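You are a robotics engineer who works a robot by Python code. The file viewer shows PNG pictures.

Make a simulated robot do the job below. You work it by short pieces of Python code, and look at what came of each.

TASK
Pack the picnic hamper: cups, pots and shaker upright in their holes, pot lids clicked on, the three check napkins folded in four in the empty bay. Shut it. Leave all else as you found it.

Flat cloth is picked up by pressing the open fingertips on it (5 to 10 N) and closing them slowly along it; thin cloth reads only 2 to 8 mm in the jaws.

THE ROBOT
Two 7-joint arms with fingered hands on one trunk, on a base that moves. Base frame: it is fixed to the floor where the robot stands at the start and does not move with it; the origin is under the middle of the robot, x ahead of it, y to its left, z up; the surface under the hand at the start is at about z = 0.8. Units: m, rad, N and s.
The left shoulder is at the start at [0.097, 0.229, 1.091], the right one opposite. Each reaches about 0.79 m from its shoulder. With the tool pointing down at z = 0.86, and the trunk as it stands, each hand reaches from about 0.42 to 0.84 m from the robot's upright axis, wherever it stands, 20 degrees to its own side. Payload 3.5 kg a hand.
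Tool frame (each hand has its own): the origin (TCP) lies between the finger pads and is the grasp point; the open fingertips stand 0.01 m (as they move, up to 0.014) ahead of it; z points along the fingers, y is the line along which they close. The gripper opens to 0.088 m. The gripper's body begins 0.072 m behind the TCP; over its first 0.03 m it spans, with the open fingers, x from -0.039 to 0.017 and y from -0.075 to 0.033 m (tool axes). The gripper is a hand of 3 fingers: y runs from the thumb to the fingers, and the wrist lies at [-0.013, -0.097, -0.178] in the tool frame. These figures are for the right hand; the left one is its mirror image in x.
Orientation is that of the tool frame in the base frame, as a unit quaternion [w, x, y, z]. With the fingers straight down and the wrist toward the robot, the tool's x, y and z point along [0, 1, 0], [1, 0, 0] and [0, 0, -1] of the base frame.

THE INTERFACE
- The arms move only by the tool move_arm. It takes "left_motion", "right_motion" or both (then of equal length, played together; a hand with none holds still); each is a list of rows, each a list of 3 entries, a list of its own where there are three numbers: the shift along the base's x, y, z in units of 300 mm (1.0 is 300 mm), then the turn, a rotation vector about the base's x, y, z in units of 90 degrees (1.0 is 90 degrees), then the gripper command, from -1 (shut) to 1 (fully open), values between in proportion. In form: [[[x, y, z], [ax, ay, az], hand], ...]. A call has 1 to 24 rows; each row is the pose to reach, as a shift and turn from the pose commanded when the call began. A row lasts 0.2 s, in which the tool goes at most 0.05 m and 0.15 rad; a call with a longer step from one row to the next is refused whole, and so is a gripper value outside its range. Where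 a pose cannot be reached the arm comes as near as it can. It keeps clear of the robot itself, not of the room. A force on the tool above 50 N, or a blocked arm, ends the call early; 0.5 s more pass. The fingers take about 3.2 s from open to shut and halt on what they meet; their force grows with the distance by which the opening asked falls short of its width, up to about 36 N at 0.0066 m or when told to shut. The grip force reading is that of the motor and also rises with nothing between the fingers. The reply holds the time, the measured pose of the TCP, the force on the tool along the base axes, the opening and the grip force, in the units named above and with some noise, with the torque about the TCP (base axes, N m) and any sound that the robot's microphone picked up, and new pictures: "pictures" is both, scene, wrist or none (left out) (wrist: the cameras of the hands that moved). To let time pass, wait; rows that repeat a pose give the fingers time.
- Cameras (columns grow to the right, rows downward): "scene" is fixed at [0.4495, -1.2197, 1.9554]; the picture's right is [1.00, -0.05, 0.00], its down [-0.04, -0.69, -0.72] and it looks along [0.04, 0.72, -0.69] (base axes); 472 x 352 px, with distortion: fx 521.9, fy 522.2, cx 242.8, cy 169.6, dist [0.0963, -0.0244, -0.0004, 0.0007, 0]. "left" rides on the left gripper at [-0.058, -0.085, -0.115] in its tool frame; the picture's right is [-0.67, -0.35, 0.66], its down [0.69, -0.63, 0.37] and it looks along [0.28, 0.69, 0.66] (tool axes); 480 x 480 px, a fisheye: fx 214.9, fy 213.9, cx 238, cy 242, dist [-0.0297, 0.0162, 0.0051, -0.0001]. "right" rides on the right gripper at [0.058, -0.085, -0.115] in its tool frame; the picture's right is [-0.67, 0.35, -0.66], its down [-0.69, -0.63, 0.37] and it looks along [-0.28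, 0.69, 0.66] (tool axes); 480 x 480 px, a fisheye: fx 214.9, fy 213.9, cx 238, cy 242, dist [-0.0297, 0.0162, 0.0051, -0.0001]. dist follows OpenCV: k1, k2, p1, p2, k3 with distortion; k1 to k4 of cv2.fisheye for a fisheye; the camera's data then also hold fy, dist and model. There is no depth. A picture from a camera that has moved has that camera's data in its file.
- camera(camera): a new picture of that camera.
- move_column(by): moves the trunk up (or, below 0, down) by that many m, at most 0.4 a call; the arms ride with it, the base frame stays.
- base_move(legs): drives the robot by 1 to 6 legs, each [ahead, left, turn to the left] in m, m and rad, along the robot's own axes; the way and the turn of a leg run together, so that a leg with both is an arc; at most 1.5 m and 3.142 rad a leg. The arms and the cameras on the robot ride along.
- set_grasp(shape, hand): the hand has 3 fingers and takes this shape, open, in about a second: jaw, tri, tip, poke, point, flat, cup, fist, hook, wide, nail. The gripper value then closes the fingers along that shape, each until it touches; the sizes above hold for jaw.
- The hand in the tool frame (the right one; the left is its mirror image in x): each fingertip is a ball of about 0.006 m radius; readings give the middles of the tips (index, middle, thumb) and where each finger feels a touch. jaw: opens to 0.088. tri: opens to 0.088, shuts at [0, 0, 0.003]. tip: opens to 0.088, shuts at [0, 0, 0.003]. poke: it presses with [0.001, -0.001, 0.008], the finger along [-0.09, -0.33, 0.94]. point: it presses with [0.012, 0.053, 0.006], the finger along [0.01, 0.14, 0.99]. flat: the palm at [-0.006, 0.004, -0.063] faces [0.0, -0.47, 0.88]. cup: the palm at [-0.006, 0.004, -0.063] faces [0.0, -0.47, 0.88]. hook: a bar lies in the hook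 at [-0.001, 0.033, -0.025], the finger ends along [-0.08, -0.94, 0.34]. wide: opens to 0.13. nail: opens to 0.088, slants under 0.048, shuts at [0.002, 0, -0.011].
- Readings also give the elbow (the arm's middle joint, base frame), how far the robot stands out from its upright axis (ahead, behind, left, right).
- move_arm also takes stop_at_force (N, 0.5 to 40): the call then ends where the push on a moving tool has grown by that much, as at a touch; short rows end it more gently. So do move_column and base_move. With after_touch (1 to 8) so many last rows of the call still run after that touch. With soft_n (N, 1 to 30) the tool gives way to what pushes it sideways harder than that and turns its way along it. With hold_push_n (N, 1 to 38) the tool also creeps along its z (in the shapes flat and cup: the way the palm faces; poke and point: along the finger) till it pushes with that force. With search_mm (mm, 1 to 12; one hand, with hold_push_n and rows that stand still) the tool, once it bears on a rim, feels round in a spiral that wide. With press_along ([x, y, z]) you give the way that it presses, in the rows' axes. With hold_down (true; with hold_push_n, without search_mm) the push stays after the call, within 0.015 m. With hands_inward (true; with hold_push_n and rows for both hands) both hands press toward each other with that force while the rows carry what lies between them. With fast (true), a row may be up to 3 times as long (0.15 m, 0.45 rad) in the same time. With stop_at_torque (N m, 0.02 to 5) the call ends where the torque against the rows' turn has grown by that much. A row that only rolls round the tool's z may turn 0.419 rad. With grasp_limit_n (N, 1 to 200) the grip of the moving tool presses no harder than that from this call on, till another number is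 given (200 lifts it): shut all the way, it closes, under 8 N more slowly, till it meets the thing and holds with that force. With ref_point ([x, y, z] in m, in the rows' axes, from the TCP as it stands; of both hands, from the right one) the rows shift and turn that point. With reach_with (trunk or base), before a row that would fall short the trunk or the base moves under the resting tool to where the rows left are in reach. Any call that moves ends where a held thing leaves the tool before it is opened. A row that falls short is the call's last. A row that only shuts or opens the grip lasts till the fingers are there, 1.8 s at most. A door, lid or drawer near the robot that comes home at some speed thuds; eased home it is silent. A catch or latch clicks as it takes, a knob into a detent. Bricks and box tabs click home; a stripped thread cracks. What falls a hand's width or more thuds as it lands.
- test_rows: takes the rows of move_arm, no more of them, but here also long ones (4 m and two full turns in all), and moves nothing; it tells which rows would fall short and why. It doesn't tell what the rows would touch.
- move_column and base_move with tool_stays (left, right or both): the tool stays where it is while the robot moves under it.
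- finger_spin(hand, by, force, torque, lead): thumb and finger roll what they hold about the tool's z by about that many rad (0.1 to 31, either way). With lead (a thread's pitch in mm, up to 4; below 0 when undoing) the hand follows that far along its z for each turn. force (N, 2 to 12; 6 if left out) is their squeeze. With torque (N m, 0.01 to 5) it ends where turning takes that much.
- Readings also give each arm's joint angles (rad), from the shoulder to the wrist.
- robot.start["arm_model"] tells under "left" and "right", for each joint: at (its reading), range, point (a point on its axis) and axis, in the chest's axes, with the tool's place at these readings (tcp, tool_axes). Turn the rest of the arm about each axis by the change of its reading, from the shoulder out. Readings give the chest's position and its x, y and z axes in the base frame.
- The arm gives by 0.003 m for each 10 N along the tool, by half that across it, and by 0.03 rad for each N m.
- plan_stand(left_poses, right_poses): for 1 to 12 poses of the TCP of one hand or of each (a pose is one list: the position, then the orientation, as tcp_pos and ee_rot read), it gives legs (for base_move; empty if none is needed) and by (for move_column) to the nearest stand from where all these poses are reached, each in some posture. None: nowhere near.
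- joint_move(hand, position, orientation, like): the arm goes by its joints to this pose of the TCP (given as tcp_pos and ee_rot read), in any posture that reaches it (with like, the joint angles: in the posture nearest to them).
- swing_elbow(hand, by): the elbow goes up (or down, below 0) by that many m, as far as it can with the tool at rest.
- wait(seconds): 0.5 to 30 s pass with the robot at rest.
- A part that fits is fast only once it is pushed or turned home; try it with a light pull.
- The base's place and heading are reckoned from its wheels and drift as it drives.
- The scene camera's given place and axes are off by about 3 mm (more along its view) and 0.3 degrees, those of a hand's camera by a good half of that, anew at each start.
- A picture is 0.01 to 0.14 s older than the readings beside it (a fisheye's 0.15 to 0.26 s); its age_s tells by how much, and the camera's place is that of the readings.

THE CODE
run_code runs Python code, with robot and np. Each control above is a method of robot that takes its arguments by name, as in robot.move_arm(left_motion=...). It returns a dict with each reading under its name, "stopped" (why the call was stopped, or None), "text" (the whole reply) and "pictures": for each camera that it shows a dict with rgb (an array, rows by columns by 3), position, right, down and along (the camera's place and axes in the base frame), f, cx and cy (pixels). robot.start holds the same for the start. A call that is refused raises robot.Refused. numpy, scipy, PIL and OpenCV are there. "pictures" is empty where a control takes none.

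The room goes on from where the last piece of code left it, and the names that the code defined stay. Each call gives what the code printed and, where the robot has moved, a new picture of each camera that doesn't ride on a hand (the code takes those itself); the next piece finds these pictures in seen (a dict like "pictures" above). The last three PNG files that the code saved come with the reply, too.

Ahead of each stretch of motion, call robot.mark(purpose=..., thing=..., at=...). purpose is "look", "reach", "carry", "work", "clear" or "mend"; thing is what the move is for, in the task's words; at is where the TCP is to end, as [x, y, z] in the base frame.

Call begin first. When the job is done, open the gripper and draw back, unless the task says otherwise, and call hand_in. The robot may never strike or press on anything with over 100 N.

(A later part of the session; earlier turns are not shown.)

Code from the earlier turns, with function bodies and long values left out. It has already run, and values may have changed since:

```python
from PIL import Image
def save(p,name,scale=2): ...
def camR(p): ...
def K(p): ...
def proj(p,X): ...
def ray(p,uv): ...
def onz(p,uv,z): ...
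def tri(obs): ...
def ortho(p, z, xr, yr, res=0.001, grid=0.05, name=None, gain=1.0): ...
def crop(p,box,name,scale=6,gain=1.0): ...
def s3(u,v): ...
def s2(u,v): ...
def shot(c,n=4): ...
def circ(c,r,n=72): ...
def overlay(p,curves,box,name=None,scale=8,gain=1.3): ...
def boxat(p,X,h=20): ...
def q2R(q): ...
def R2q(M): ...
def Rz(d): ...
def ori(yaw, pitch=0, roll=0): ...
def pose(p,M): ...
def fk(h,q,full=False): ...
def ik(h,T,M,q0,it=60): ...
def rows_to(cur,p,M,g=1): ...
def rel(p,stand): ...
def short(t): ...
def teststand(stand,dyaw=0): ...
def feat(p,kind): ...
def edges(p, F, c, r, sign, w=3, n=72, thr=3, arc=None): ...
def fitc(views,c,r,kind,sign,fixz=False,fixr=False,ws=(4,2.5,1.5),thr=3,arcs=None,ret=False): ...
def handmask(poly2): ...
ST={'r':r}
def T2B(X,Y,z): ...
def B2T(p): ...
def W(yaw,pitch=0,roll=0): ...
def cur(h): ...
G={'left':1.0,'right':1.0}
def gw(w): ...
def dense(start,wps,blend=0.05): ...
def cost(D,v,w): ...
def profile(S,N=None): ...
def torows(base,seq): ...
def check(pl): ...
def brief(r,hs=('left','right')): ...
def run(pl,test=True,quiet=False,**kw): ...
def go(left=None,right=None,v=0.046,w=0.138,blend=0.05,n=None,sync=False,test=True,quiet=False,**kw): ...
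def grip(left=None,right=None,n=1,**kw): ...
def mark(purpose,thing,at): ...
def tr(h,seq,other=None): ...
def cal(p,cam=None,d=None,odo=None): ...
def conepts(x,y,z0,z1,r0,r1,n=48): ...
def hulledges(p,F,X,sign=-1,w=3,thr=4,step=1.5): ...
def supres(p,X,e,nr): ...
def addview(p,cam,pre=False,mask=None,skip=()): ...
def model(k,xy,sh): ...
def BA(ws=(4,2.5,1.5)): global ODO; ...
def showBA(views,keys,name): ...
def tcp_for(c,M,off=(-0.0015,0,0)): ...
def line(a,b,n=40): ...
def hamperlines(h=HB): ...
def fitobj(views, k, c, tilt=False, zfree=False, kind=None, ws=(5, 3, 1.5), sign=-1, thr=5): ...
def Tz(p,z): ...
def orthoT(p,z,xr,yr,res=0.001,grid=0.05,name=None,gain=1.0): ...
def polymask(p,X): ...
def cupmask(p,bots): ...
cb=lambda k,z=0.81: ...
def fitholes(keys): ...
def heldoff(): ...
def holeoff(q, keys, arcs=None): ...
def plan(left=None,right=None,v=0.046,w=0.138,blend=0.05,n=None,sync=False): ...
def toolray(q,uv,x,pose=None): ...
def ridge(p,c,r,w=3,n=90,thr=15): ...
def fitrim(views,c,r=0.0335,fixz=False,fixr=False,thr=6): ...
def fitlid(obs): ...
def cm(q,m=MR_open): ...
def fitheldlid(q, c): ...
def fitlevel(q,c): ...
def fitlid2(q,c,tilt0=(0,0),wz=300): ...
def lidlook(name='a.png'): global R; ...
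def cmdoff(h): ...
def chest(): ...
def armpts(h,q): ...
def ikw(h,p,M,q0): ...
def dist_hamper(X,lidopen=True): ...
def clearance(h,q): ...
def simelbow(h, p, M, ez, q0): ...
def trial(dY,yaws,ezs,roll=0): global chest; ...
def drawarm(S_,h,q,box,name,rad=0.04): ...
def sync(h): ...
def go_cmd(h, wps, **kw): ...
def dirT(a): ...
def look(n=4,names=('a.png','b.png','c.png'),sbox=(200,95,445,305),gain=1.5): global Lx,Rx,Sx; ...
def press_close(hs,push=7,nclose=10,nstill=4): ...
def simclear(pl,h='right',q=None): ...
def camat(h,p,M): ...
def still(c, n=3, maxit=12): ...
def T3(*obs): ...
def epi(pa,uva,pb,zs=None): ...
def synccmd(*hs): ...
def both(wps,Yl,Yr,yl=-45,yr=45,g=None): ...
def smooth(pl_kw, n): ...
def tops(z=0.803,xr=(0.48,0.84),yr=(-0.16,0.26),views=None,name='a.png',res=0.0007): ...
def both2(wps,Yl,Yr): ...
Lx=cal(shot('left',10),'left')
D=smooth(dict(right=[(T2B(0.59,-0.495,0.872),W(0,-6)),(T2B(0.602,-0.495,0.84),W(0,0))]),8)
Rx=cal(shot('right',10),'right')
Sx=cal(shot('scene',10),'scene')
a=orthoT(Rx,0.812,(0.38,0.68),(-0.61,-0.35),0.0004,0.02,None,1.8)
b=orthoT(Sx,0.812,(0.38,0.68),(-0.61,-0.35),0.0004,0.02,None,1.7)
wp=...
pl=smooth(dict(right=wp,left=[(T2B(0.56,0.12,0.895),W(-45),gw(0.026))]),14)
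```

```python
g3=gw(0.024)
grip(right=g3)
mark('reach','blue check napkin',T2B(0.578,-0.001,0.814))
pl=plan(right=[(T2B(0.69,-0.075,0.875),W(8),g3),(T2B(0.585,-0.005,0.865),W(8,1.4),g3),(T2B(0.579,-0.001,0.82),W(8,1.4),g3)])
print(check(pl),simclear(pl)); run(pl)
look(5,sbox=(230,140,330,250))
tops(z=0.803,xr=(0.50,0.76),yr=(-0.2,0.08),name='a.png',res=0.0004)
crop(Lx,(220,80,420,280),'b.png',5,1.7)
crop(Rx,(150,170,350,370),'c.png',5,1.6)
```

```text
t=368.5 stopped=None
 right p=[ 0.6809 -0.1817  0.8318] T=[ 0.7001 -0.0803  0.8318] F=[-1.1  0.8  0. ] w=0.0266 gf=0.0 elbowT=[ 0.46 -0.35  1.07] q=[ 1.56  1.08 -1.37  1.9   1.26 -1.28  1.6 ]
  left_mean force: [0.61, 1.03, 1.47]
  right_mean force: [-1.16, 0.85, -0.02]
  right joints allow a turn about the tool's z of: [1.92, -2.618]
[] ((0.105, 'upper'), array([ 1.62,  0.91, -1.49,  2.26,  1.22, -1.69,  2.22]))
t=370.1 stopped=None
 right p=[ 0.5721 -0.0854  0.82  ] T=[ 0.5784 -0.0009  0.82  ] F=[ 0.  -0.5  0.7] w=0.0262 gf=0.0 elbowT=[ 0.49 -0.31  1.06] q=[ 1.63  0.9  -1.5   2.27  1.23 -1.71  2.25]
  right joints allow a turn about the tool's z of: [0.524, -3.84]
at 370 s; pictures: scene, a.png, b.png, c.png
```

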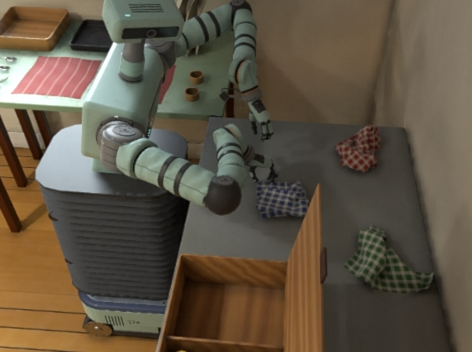

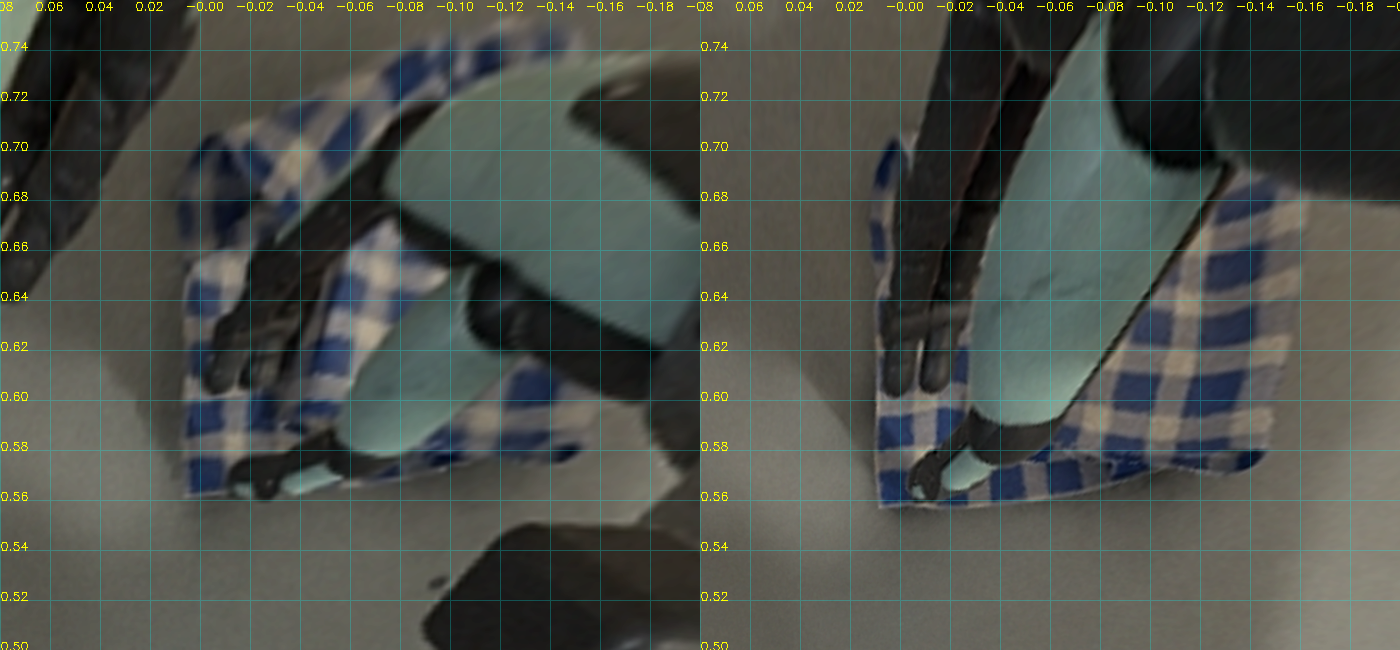

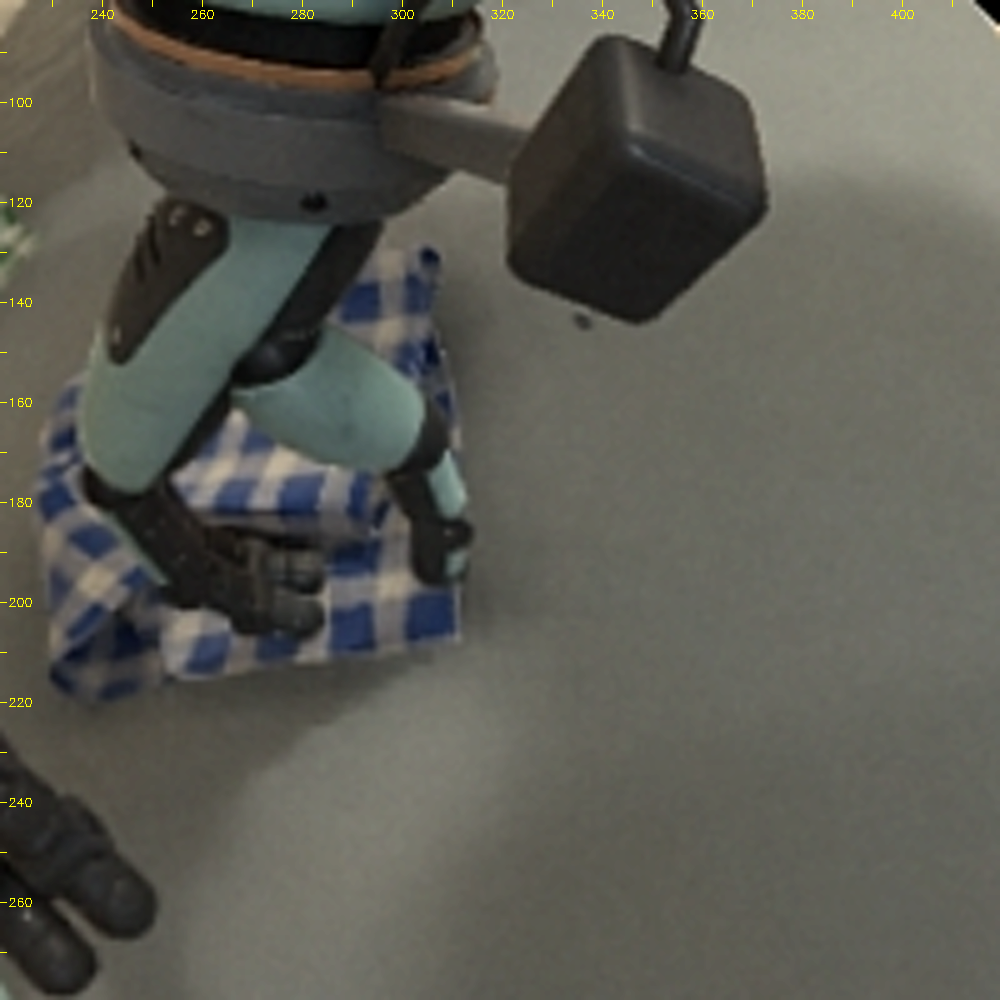

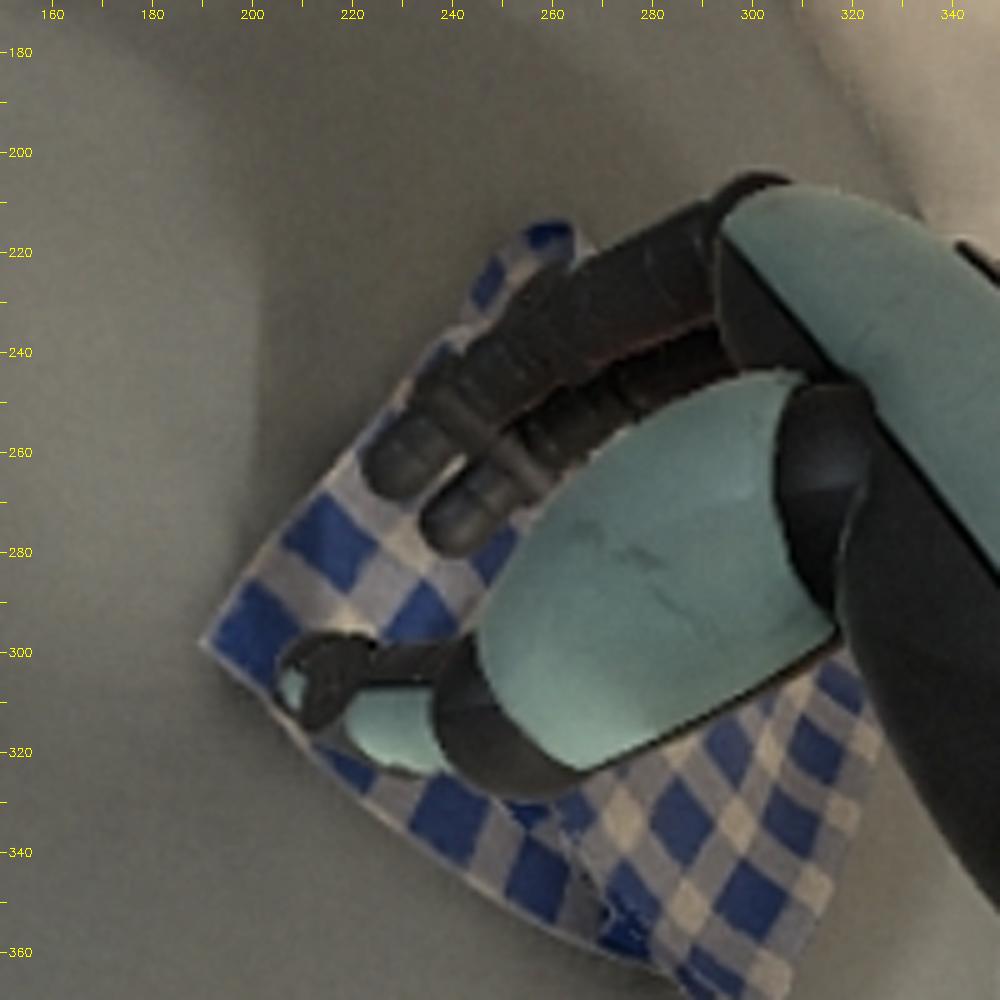

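```python
def press_close(hs,push=7,nclose=10,nstill=4,lim=None):
    pl={}
    for h in hs:
        p,M=cur(h); g0=G[h]
        pl[h]=[(p,M,g0)]*nstill+[(p,M,g0+(-1-g0)*(i+1)/nclose) for i in range(nclose)]+[(p,M,-1)]*2
    kw={} if lim is None else dict(grasp_limit_n=lim)
    r=run(pl,test=False,hold_push_n=push,**kw)
    for h in hs: print(h,r[h+'_fingertips'])
    return r
mark('mend','blue check napkin',T2B(0.575,-0.004,0.81))
go(right=[(T2B(0.575,-0.004,0.813),W(8,1.4))],n=1,test=False)
r=press_close(['right'],push=6,nclose=7,nstill=3,lim=15)
if not r['stopped']:
    synccmd('right')
    run(smooth(dict(right=[(T2B(0.575,-0.02,0.865),W(10,0))]),5))
look(4,sbox=(230,140,330,250))
crop(Lx,(220,80,420,280),'b.png',5,1.7)
crop(Rx,(150,170,350,420),'c.png',4,1.6)
```

```text
t=370.7 stopped=None
 right p=[ 0.5685 -0.0879  0.8134] T=[ 0.5752 -0.0039  0.8134] F=[0.6 0.1 1.1] w=0.0262 gf=0.0 elbowT=[ 0.49 -0.31  1.06] q=[ 1.61  0.91 -1.51  2.28  1.2  -1.7   2.24]
  right joints allow a turn about the tool's z of: [0.524, -1.047]
t=372.4 stopped=stopped in row 4 (right hand): the held thing left the tool; the commanded pose is now the measured one
 right p=[ 0.5693 -0.0878  0.8106] T=[ 0.576  -0.0037  0.8106] F=[0.5 0.8 4.8] w=0.0192 gf=0.0 elbowT=[ 0.49 -0.31  1.06] q=[ 1.6   0.91 -1.51  2.27  1.19 -1.69  2.24]
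  left_mean force: [0.67, 0.64, 2.1]
  right_mean force: [0.08, 0.22, 1.37]
  right joints allow a turn about the tool's z of: [0.524, -1.047]
  stopped in row 4 (right hand): the held thing left the tool; the commanded pose is now the measured one
right [[0.0045, 0.0168, 0.004], [-0.0093, 0.0165, 0.0031], [-0.0004, -0.0148, 0.0019]]
at 372 s; pictures: scene, a.png, b.png, c.png
```

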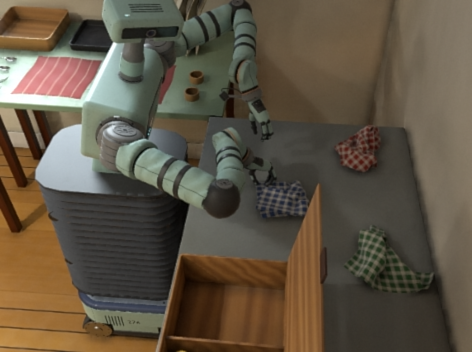

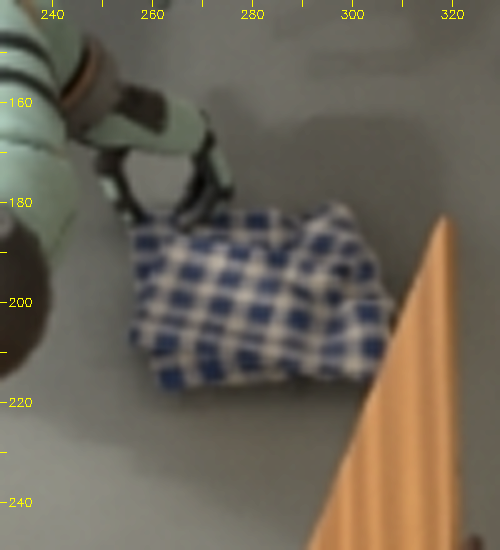

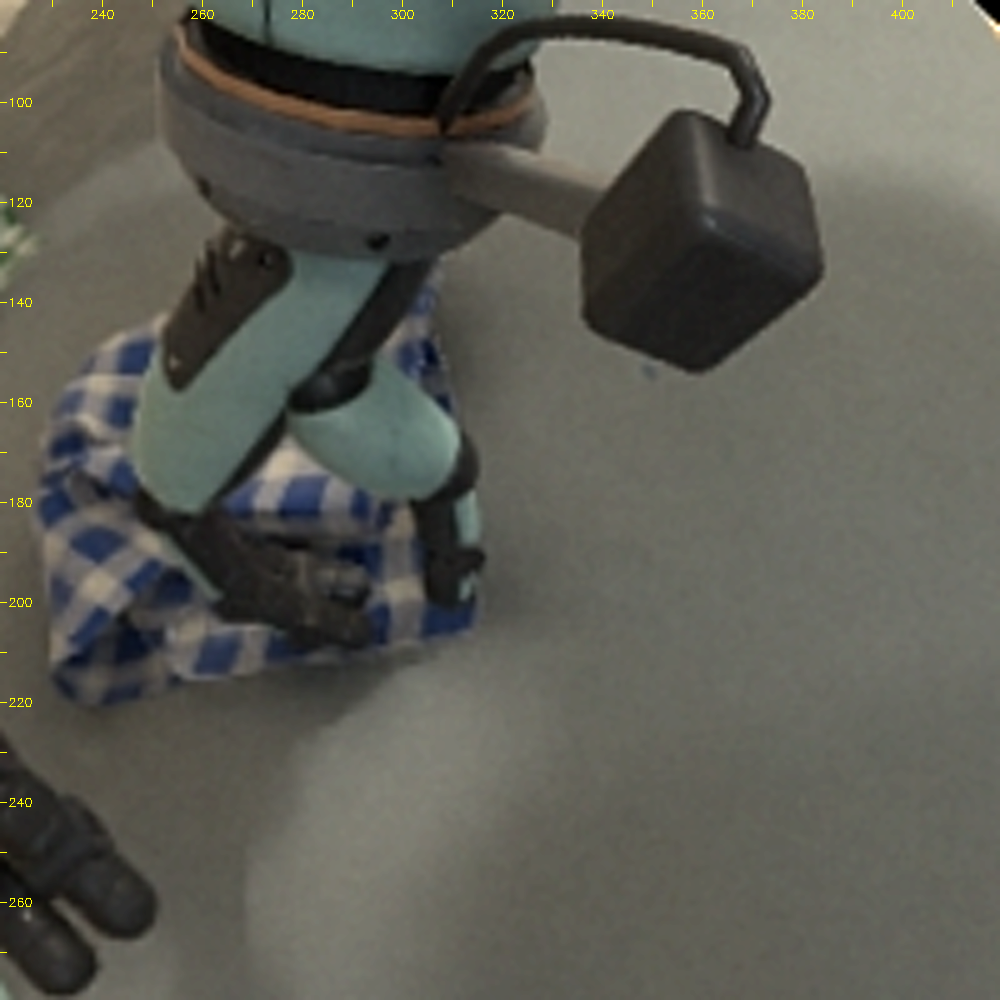

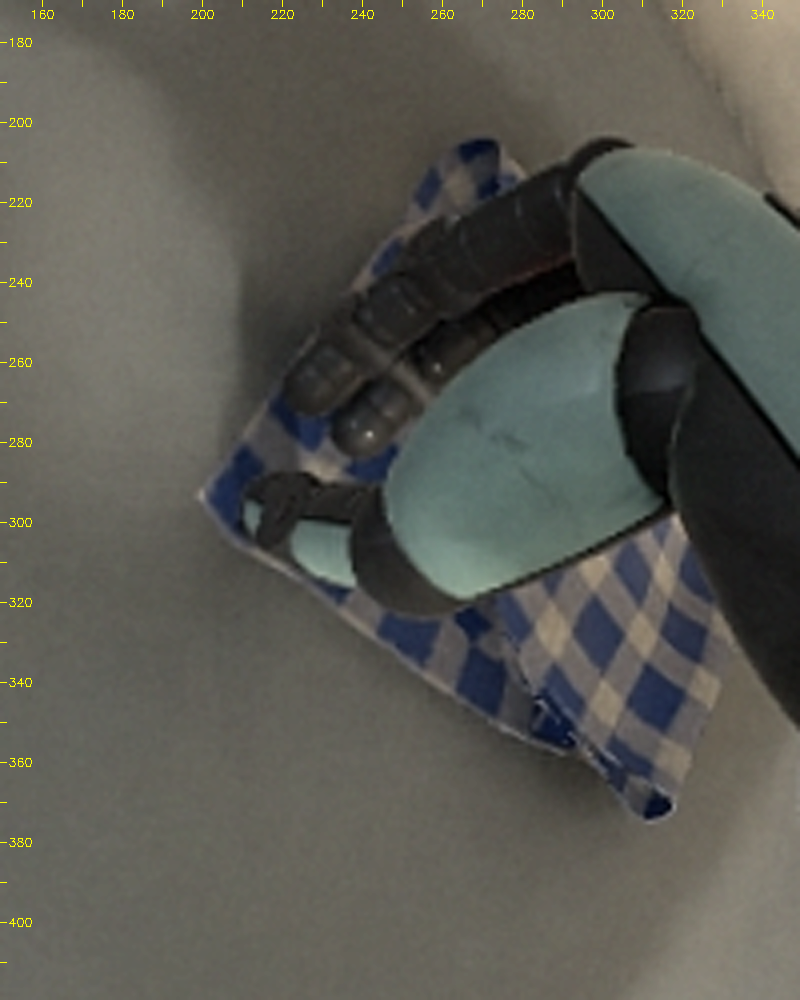

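```python
G['right']=gw(0.0192)
go(right=[(T2B(0.575,-0.004,0.8135),W(8,3.5),gw(0.026))],n=2,test=False)
r=press_close(['right'],push=7,nclose=7,nstill=5,lim=15)
if not r['stopped']:
    synccmd('right')
    run(smooth(dict(right=[(T2B(0.575,-0.02,0.865),W(10,0))]),5))
look(4,sbox=(230,140,330,250))
crop(Lx,(220,80,420,280),'b.png',5,1.7)
crop(Rx,(150,170,350,420),'c.png',4,1.6)
```

```text
t=373.4 stopped=None
 right p=[ 0.5677 -0.0879  0.8124] T=[ 0.5745 -0.004   0.8124] F=[0.4 0.  2.6] w=0.0276 gf=0.1 elbowT=[ 0.49 -0.31  1.06] q=[ 1.6   0.91 -1.52  2.3   1.16 -1.73  2.28]
  right joints allow a turn about the tool's z of: [0.524, -1.047]
t=376.9 stopped=stopped in row 12 (right hand): the held thing left the tool; the commanded pose is now the measured one
 right p=[ 0.5684 -0.0881  0.8105] T=[ 0.5752 -0.0041  0.8105] F=[ 0.7 -1.5  7.2] w=0.0000 gf=0.1 elbowT=[ 0.49 -0.31  1.05] q=[ 1.59  0.9  -1.52  2.29  1.15 -1.73  2.28]
  left_mean force: [0.3, 0.33, 2.01]
  right_mean force: [0.48, -0.3, 5.36]
  right joints allow a turn about the tool's z of: [0.524, -1.047]
  stopped in row 12 (right hand): the held thing left the tool; the commanded pose is now the measured one
right [[0.0053, 0.0073, 0.0034], [-0.0102, 0.0039, 0.002], [-0.0006, -0.0025, 0.0016]]
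at 377 s; pictures: scene, a.png, b.png, c.png
```

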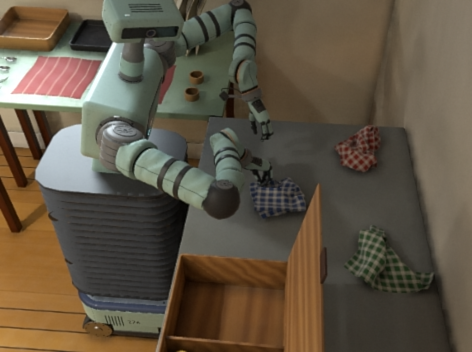

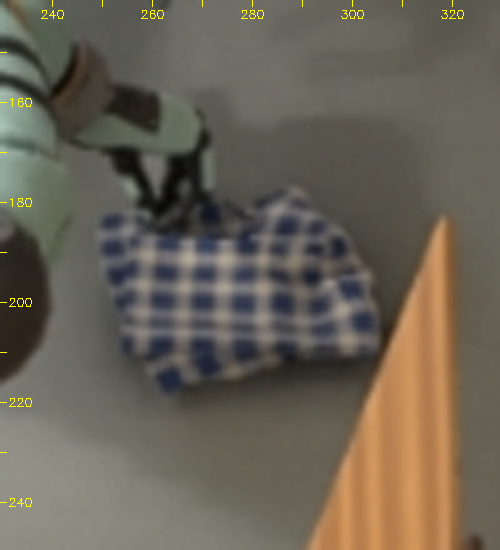

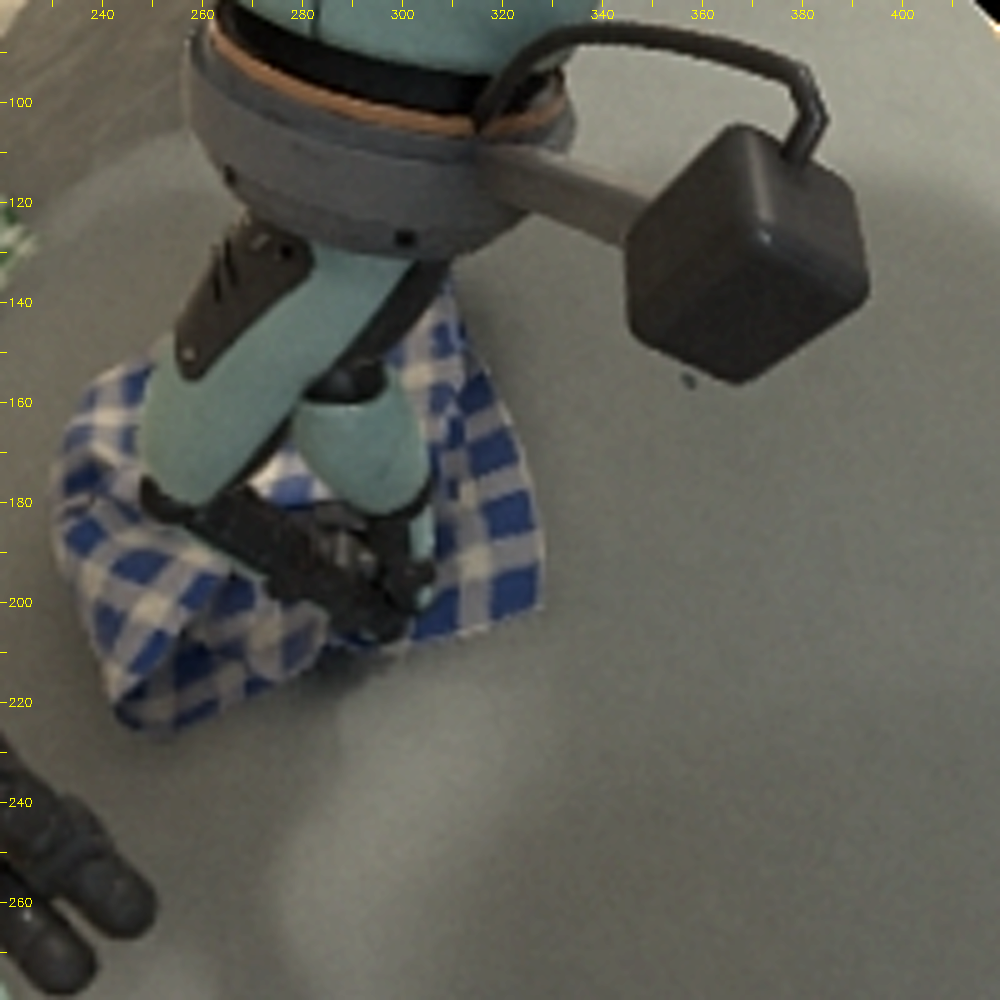

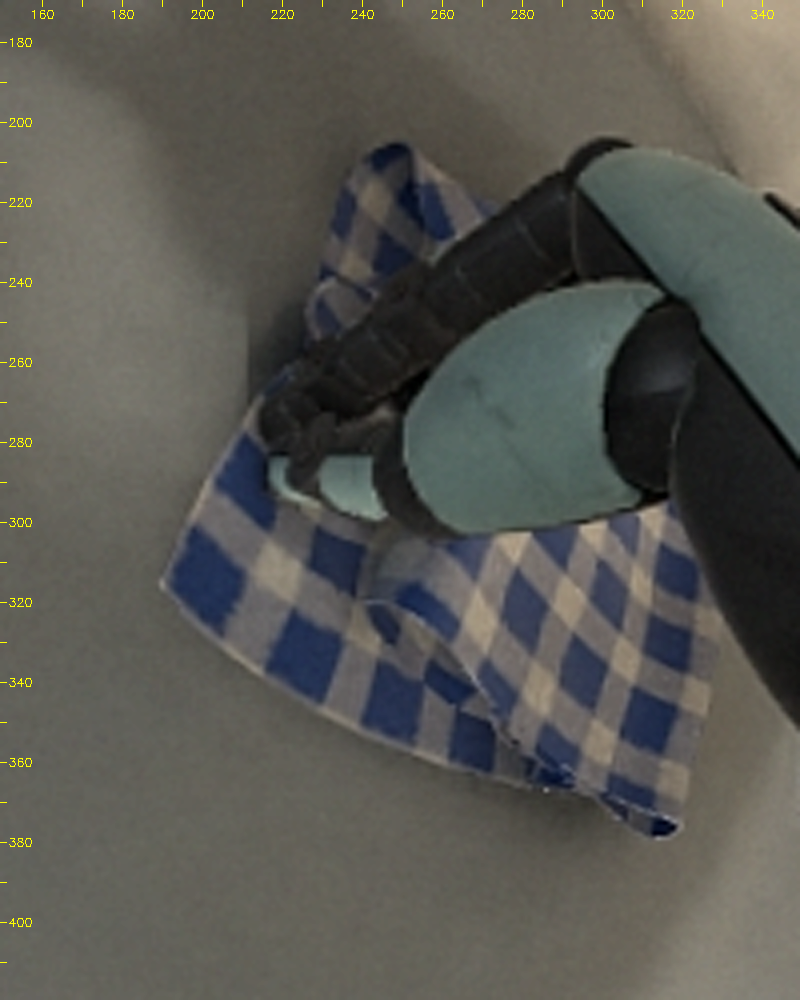

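```python
print(T3((Rx,(190,316)),(Lx,(328,201))))
print(B2T(onz(Rx,(190,316),0.803)))
tops(z=0.803,xr=(0.50,0.76),yr=(-0.2,0.08),name='a.png',res=0.0004)
p,M=cur('right'); ft=np.array(ST['r']['right_fingertips']); print([B2T(p+M@f).round(4) for f in ft])
```

```text
(array([5.396e-01, 5.000e-04, 8.032e-01]), [0.0002, 0.0002])
[5.39947449e-01 2.69328442e-04 8.03000000e-01]
[array([0.5819, 0.0022, 0.8076]), array([ 0.5806, -0.0137,  0.8088]), array([ 0.5729, -0.0051,  0.8087])]
at 377 s; pictures: a.png
```

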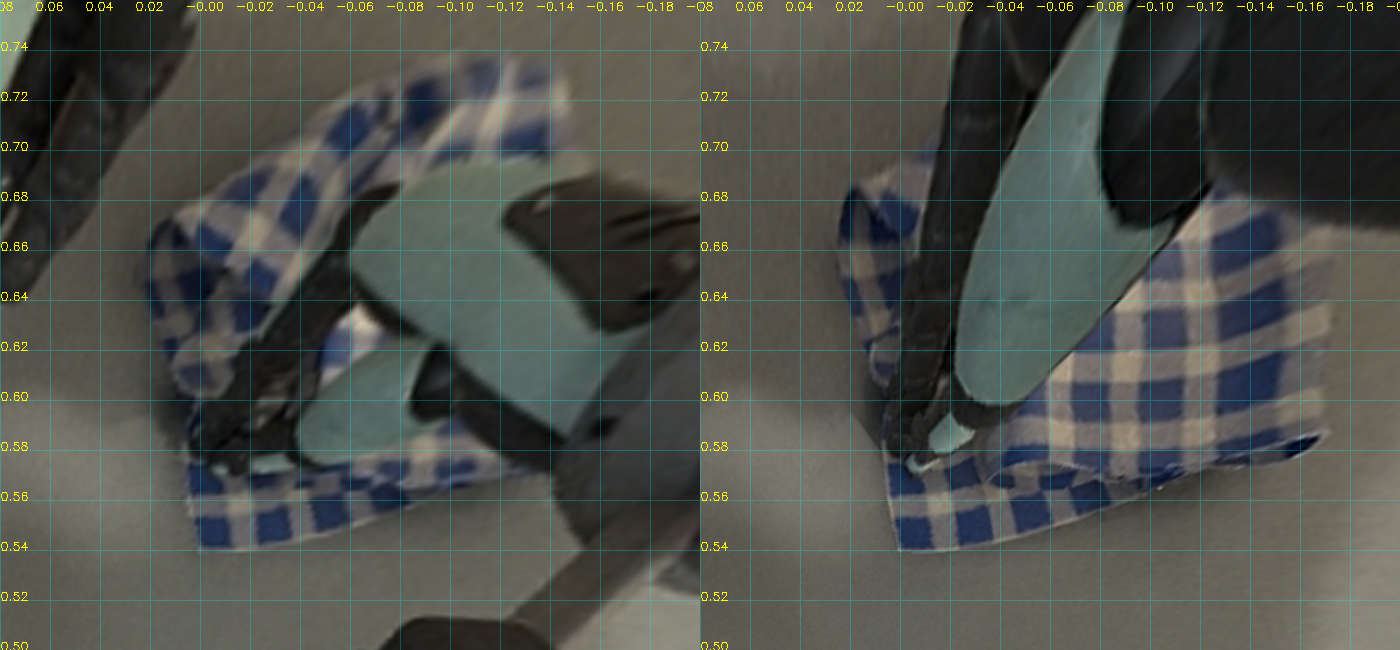

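```python
G['right']=-1.0
mark('mend','blue check napkin',T2B(0.566,-0.007,0.81))
go(right=[(T2B(0.572,-0.005,0.819),W(8,5),gw(0.012)),(T2B(0.566,-0.007,0.817),W(8,8),gw(0.026)),(T2B(0.566,-0.007,0.8135),W(8,8),gw(0.026))],n=5,test=False)
p,M=cur('right'); ft=np.array(ST['r']['right_fingertips']); print([B2T(p+M@f).round(4) for f in ft])
look(3); tops(z=0.803,xr=(0.50,0.68),yr=(-0.1,0.06),name='a.png',res=0.0003)
crop(Lx,(260,140,380,240),'b.png',8,1.7)
crop(Rx,(160,220,290,350),'c.png',7,1.6)
```

```text
t=378.8 stopped=None
 right p=[ 0.559  -0.0896  0.8129] T=[ 0.5661 -0.007   0.8129] F=[0.5 0.9 4.6] w=0.0238 gf=0.2 elbowT=[ 0.49 -0.31  1.05] q=[ 1.56  0.91 -1.54  2.36  1.06 -1.82  2.37]
  right joints allow a turn about the tool's z of: [0.349, -1.222]
[array([5.846e-01, 7.000e-04, 8.114e-01]), array([ 0.5862, -0.0132,  0.8132]), array([ 0.5496, -0.009 ,  0.8082])]
at 379 s; pictures: scene, a.png, b.png, c.png
```

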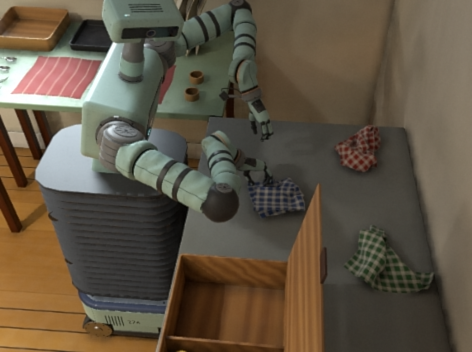

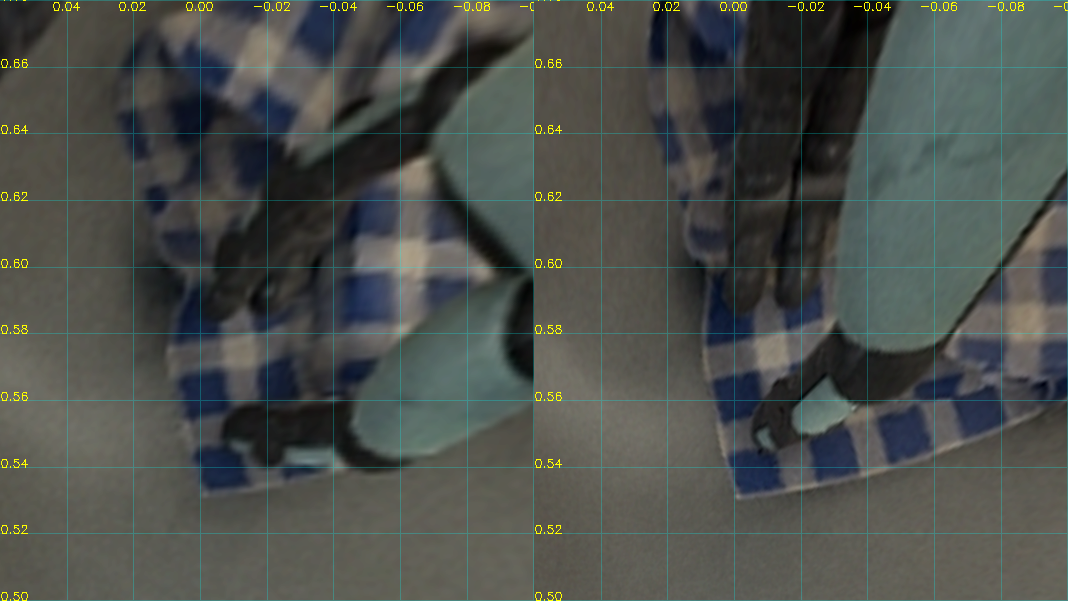

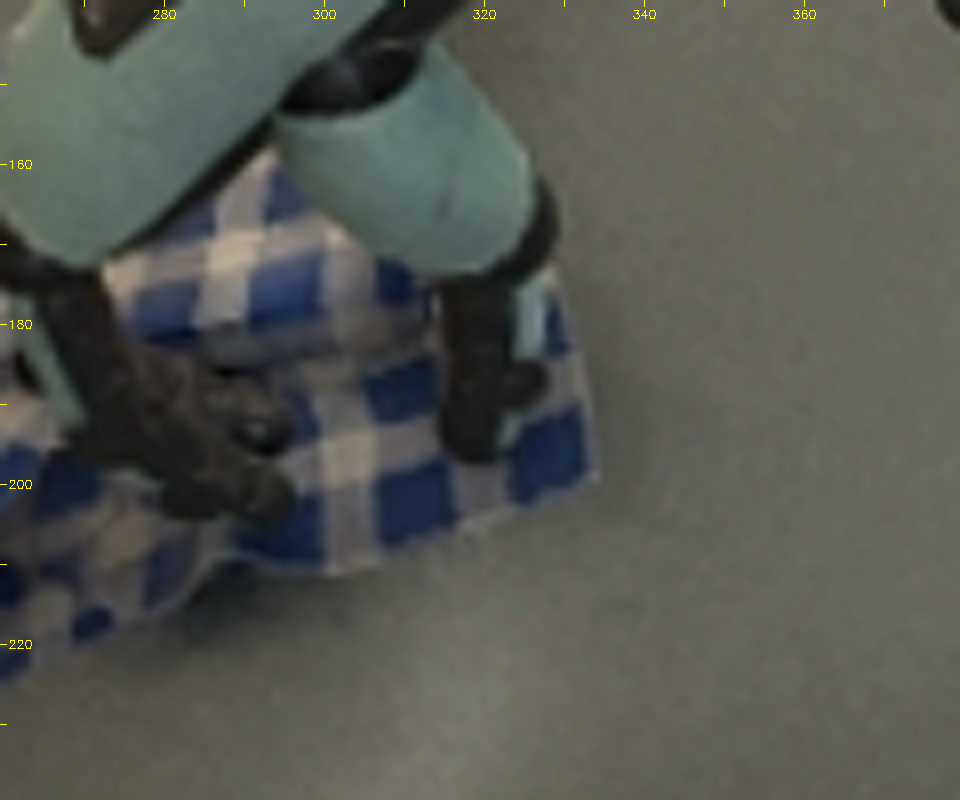

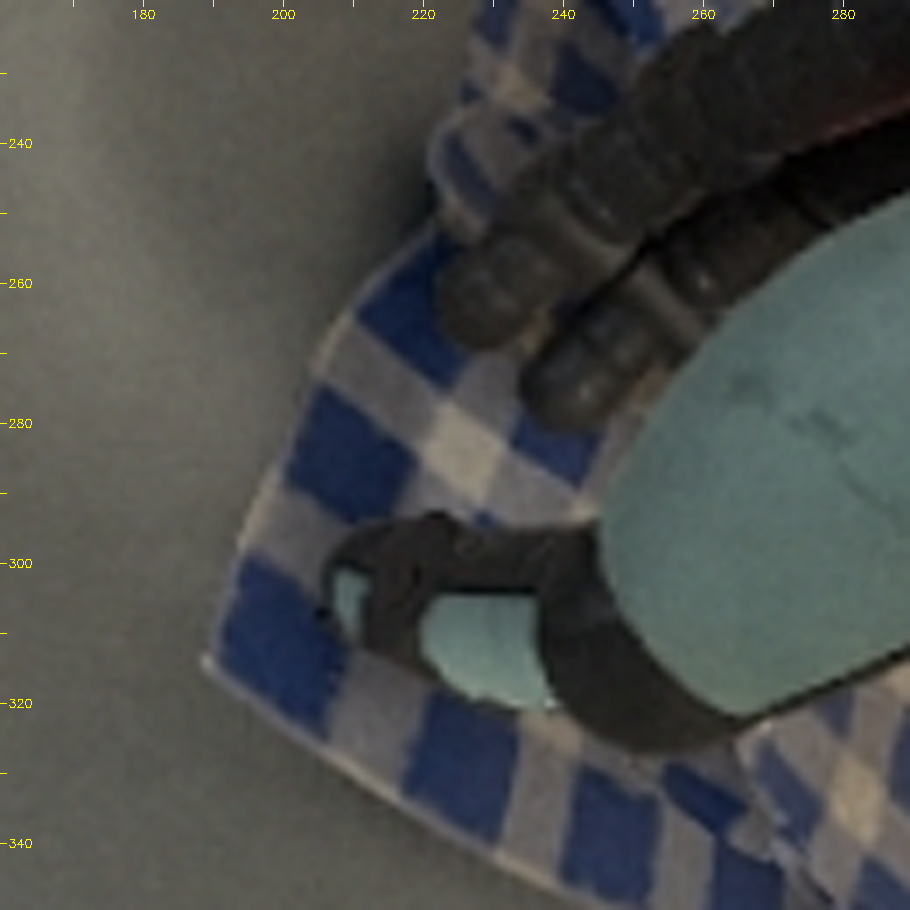

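```python
synccmd('right')
r=press_close(['right'],push=6,nclose=7,nstill=2,lim=15)
if not r['stopped']:
    synccmd('right')
    run(smooth(dict(right=[(T2B(0.57,-0.02,0.865),W(10,2))]),5))
look(4,sbox=(230,140,330,250))
crop(Lx,(220,80,420,280),'b.png',5,1.7)
crop(Rx,(130,170,350,420),'c.png',4,1.6)
```

```text
t=382.5 stopped=None
 right p=[ 0.5601 -0.0891  0.8081] T=[ 0.5671 -0.0063  0.8081] F=[-0.4 -0.6  7.2] w=0.0066 gf=15.0 elbowT=[ 0.49 -0.31  1.04] q=[ 1.55  0.9  -1.54  2.35  1.04 -1.81  2.37]
  left_mean force: [0.6, 0.14, 1.87]
  right_mean force: [-0.4, 0.77, 4.45]
  right joints allow a turn about the tool's z of: [0.349, -1.222]
right [[0.0047, 0.0054, 0.0022], [-0.0086, 0.0055, 0.0009], [-0.0011, 0.0014, -0.0014]]
t=383.6 stopped=stopped in row 3 (right hand): the held thing left the tool; the commanded pose is now the measured one
 right p=[ 0.5606 -0.0979  0.8422] T=[ 0.5689 -0.015   0.8422] F=[-0.6  0.1 -0.5] w=0.0000 gf=2.9 elbowT=[ 0.48 -0.32  1.08] q=[ 1.64  0.98 -1.47  2.37  1.22 -1.74  2.26]
  right joints allow a turn about the tool's z of: [0.524, -5.585]
  stopped in row 3 (right hand): the held thing left the tool; the commanded pose is now the measured one
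at 384 s; pictures: scene, a.png, b.png, c.png
```

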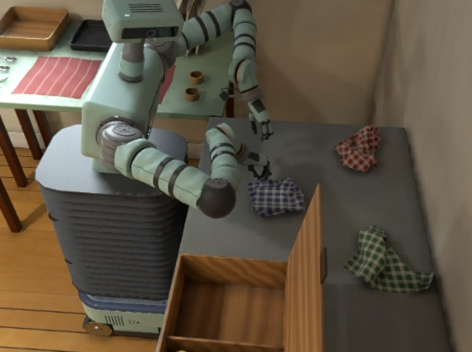

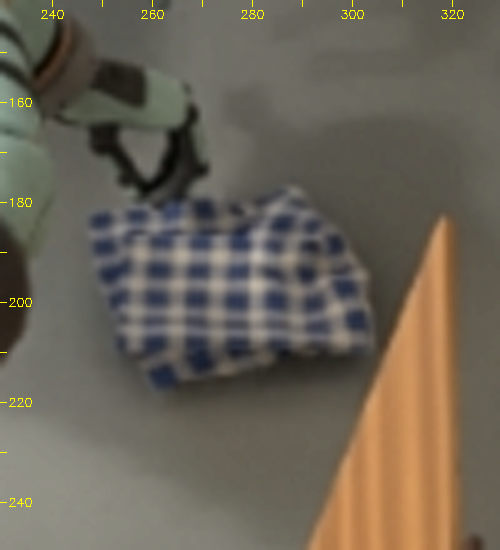

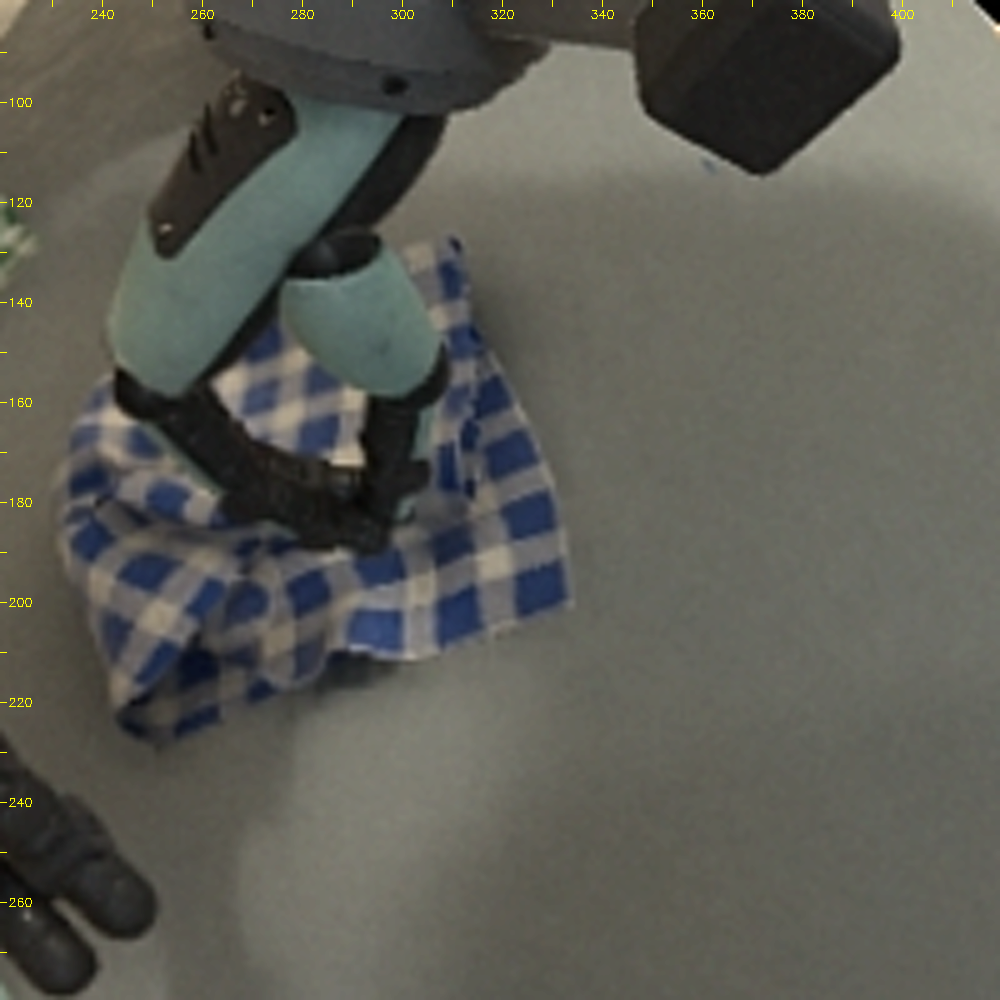

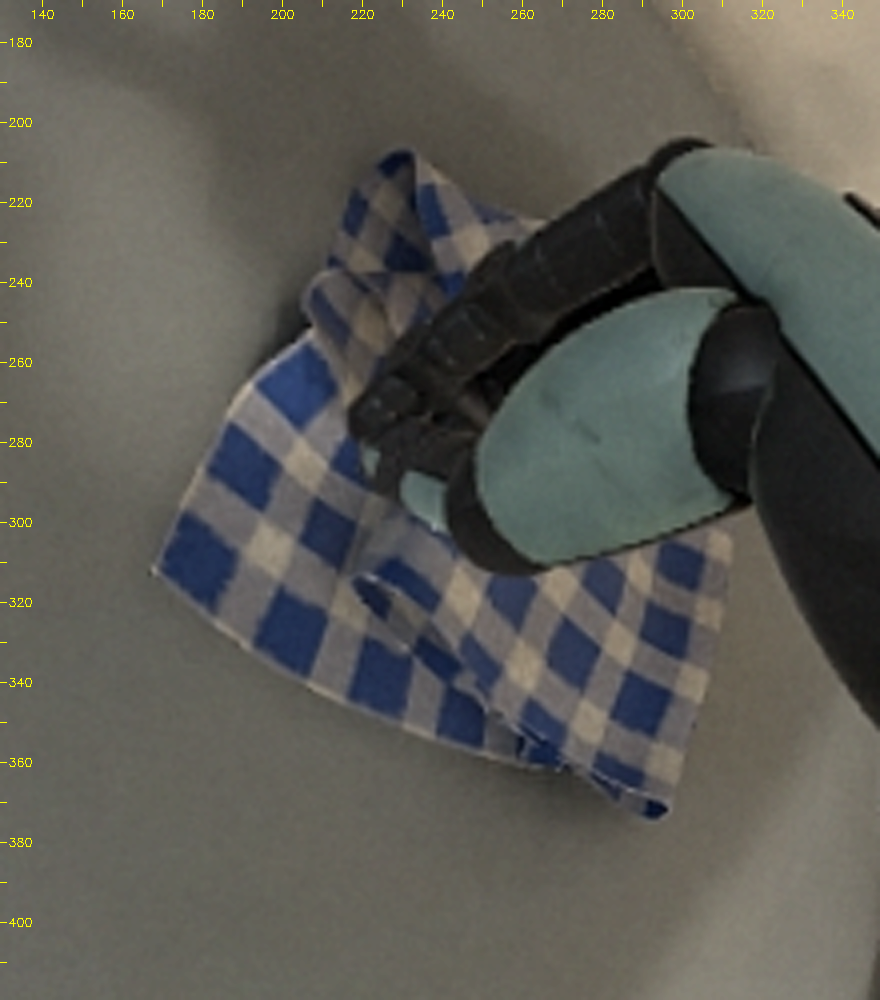

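```python
G['right']=-1.0
g34=gw(0.035)
mark('mend','blue check napkin',T2B(0.555,-0.011,0.816))
pl=plan(right=[(T2B(0.57,-0.06,0.885),W(15),gw(0.015)),(T2B(0.56,-0.19,0.90),W(30),g34)],
        left=[(T2B(0.56,0.10,0.89),W(-40),g34),(T2B(0.555,0.0,0.85),W(-24,1.5),g34),(T2B(0.555,-0.011,0.82),W(-22,1.5),g34)],n=9)
print(check(pl),simclear(pl))
print([np.linalg.norm(a[0]-b[0]).round(3) for a,b in zip(pl['left'],pl['right'])])
run(pl,grasp_limit_n=200)
look(4); tops(z=0.803,xr=(0.50,0.68),yr=(-0.1,0.06),name='a.png',res=0.0003)
crop(Lx,(160,200,320,360),'b.png',6,1.7)
crop(Rx,(80,100,280,300),'c.png',5,1.6)
```

```text
[] ((0.114, 'upper'), array([ 1.52,  1.81, -1.33,  2.38,  1.56, -0.86,  0.82]))
[np.float64(0.143), np.float64(0.138), np.float64(0.139), np.float64(0.143), np.float64(0.148), np.float64(0.157), np.float64(0.169), np.float64(0.186), np.float64(0.196)]
t=385.9 stopped=None
 left p=[ 0.5476 -0.0928  0.8201] T=[ 0.5553 -0.0118  0.8201] F=[0.6 0.1 2.1] w=0.0343 gf=0.1 elbowT=[0.52 0.31 1.07] q=[ 1.78  0.51 -1.54  2.02  1.25 -1.61  2.15]
 right p=[ 0.527  -0.2708  0.9004] T=[ 0.5609 -0.1909  0.9004] F=[-0.3 -0.3  0. ] w=0.0350 gf=0.0 elbowT=[ 0.29 -0.46  1.15] q=[ 1.49  1.81 -1.29  2.39  1.57 -0.87  0.84]
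  left joints allow a turn about the tool's z of: [3.142, -0.698]
  right joints allow a turn about the tool's z of: [1.396, -1.571]
at 386 s; pictures: scene, a.png, b.png, c.png
```

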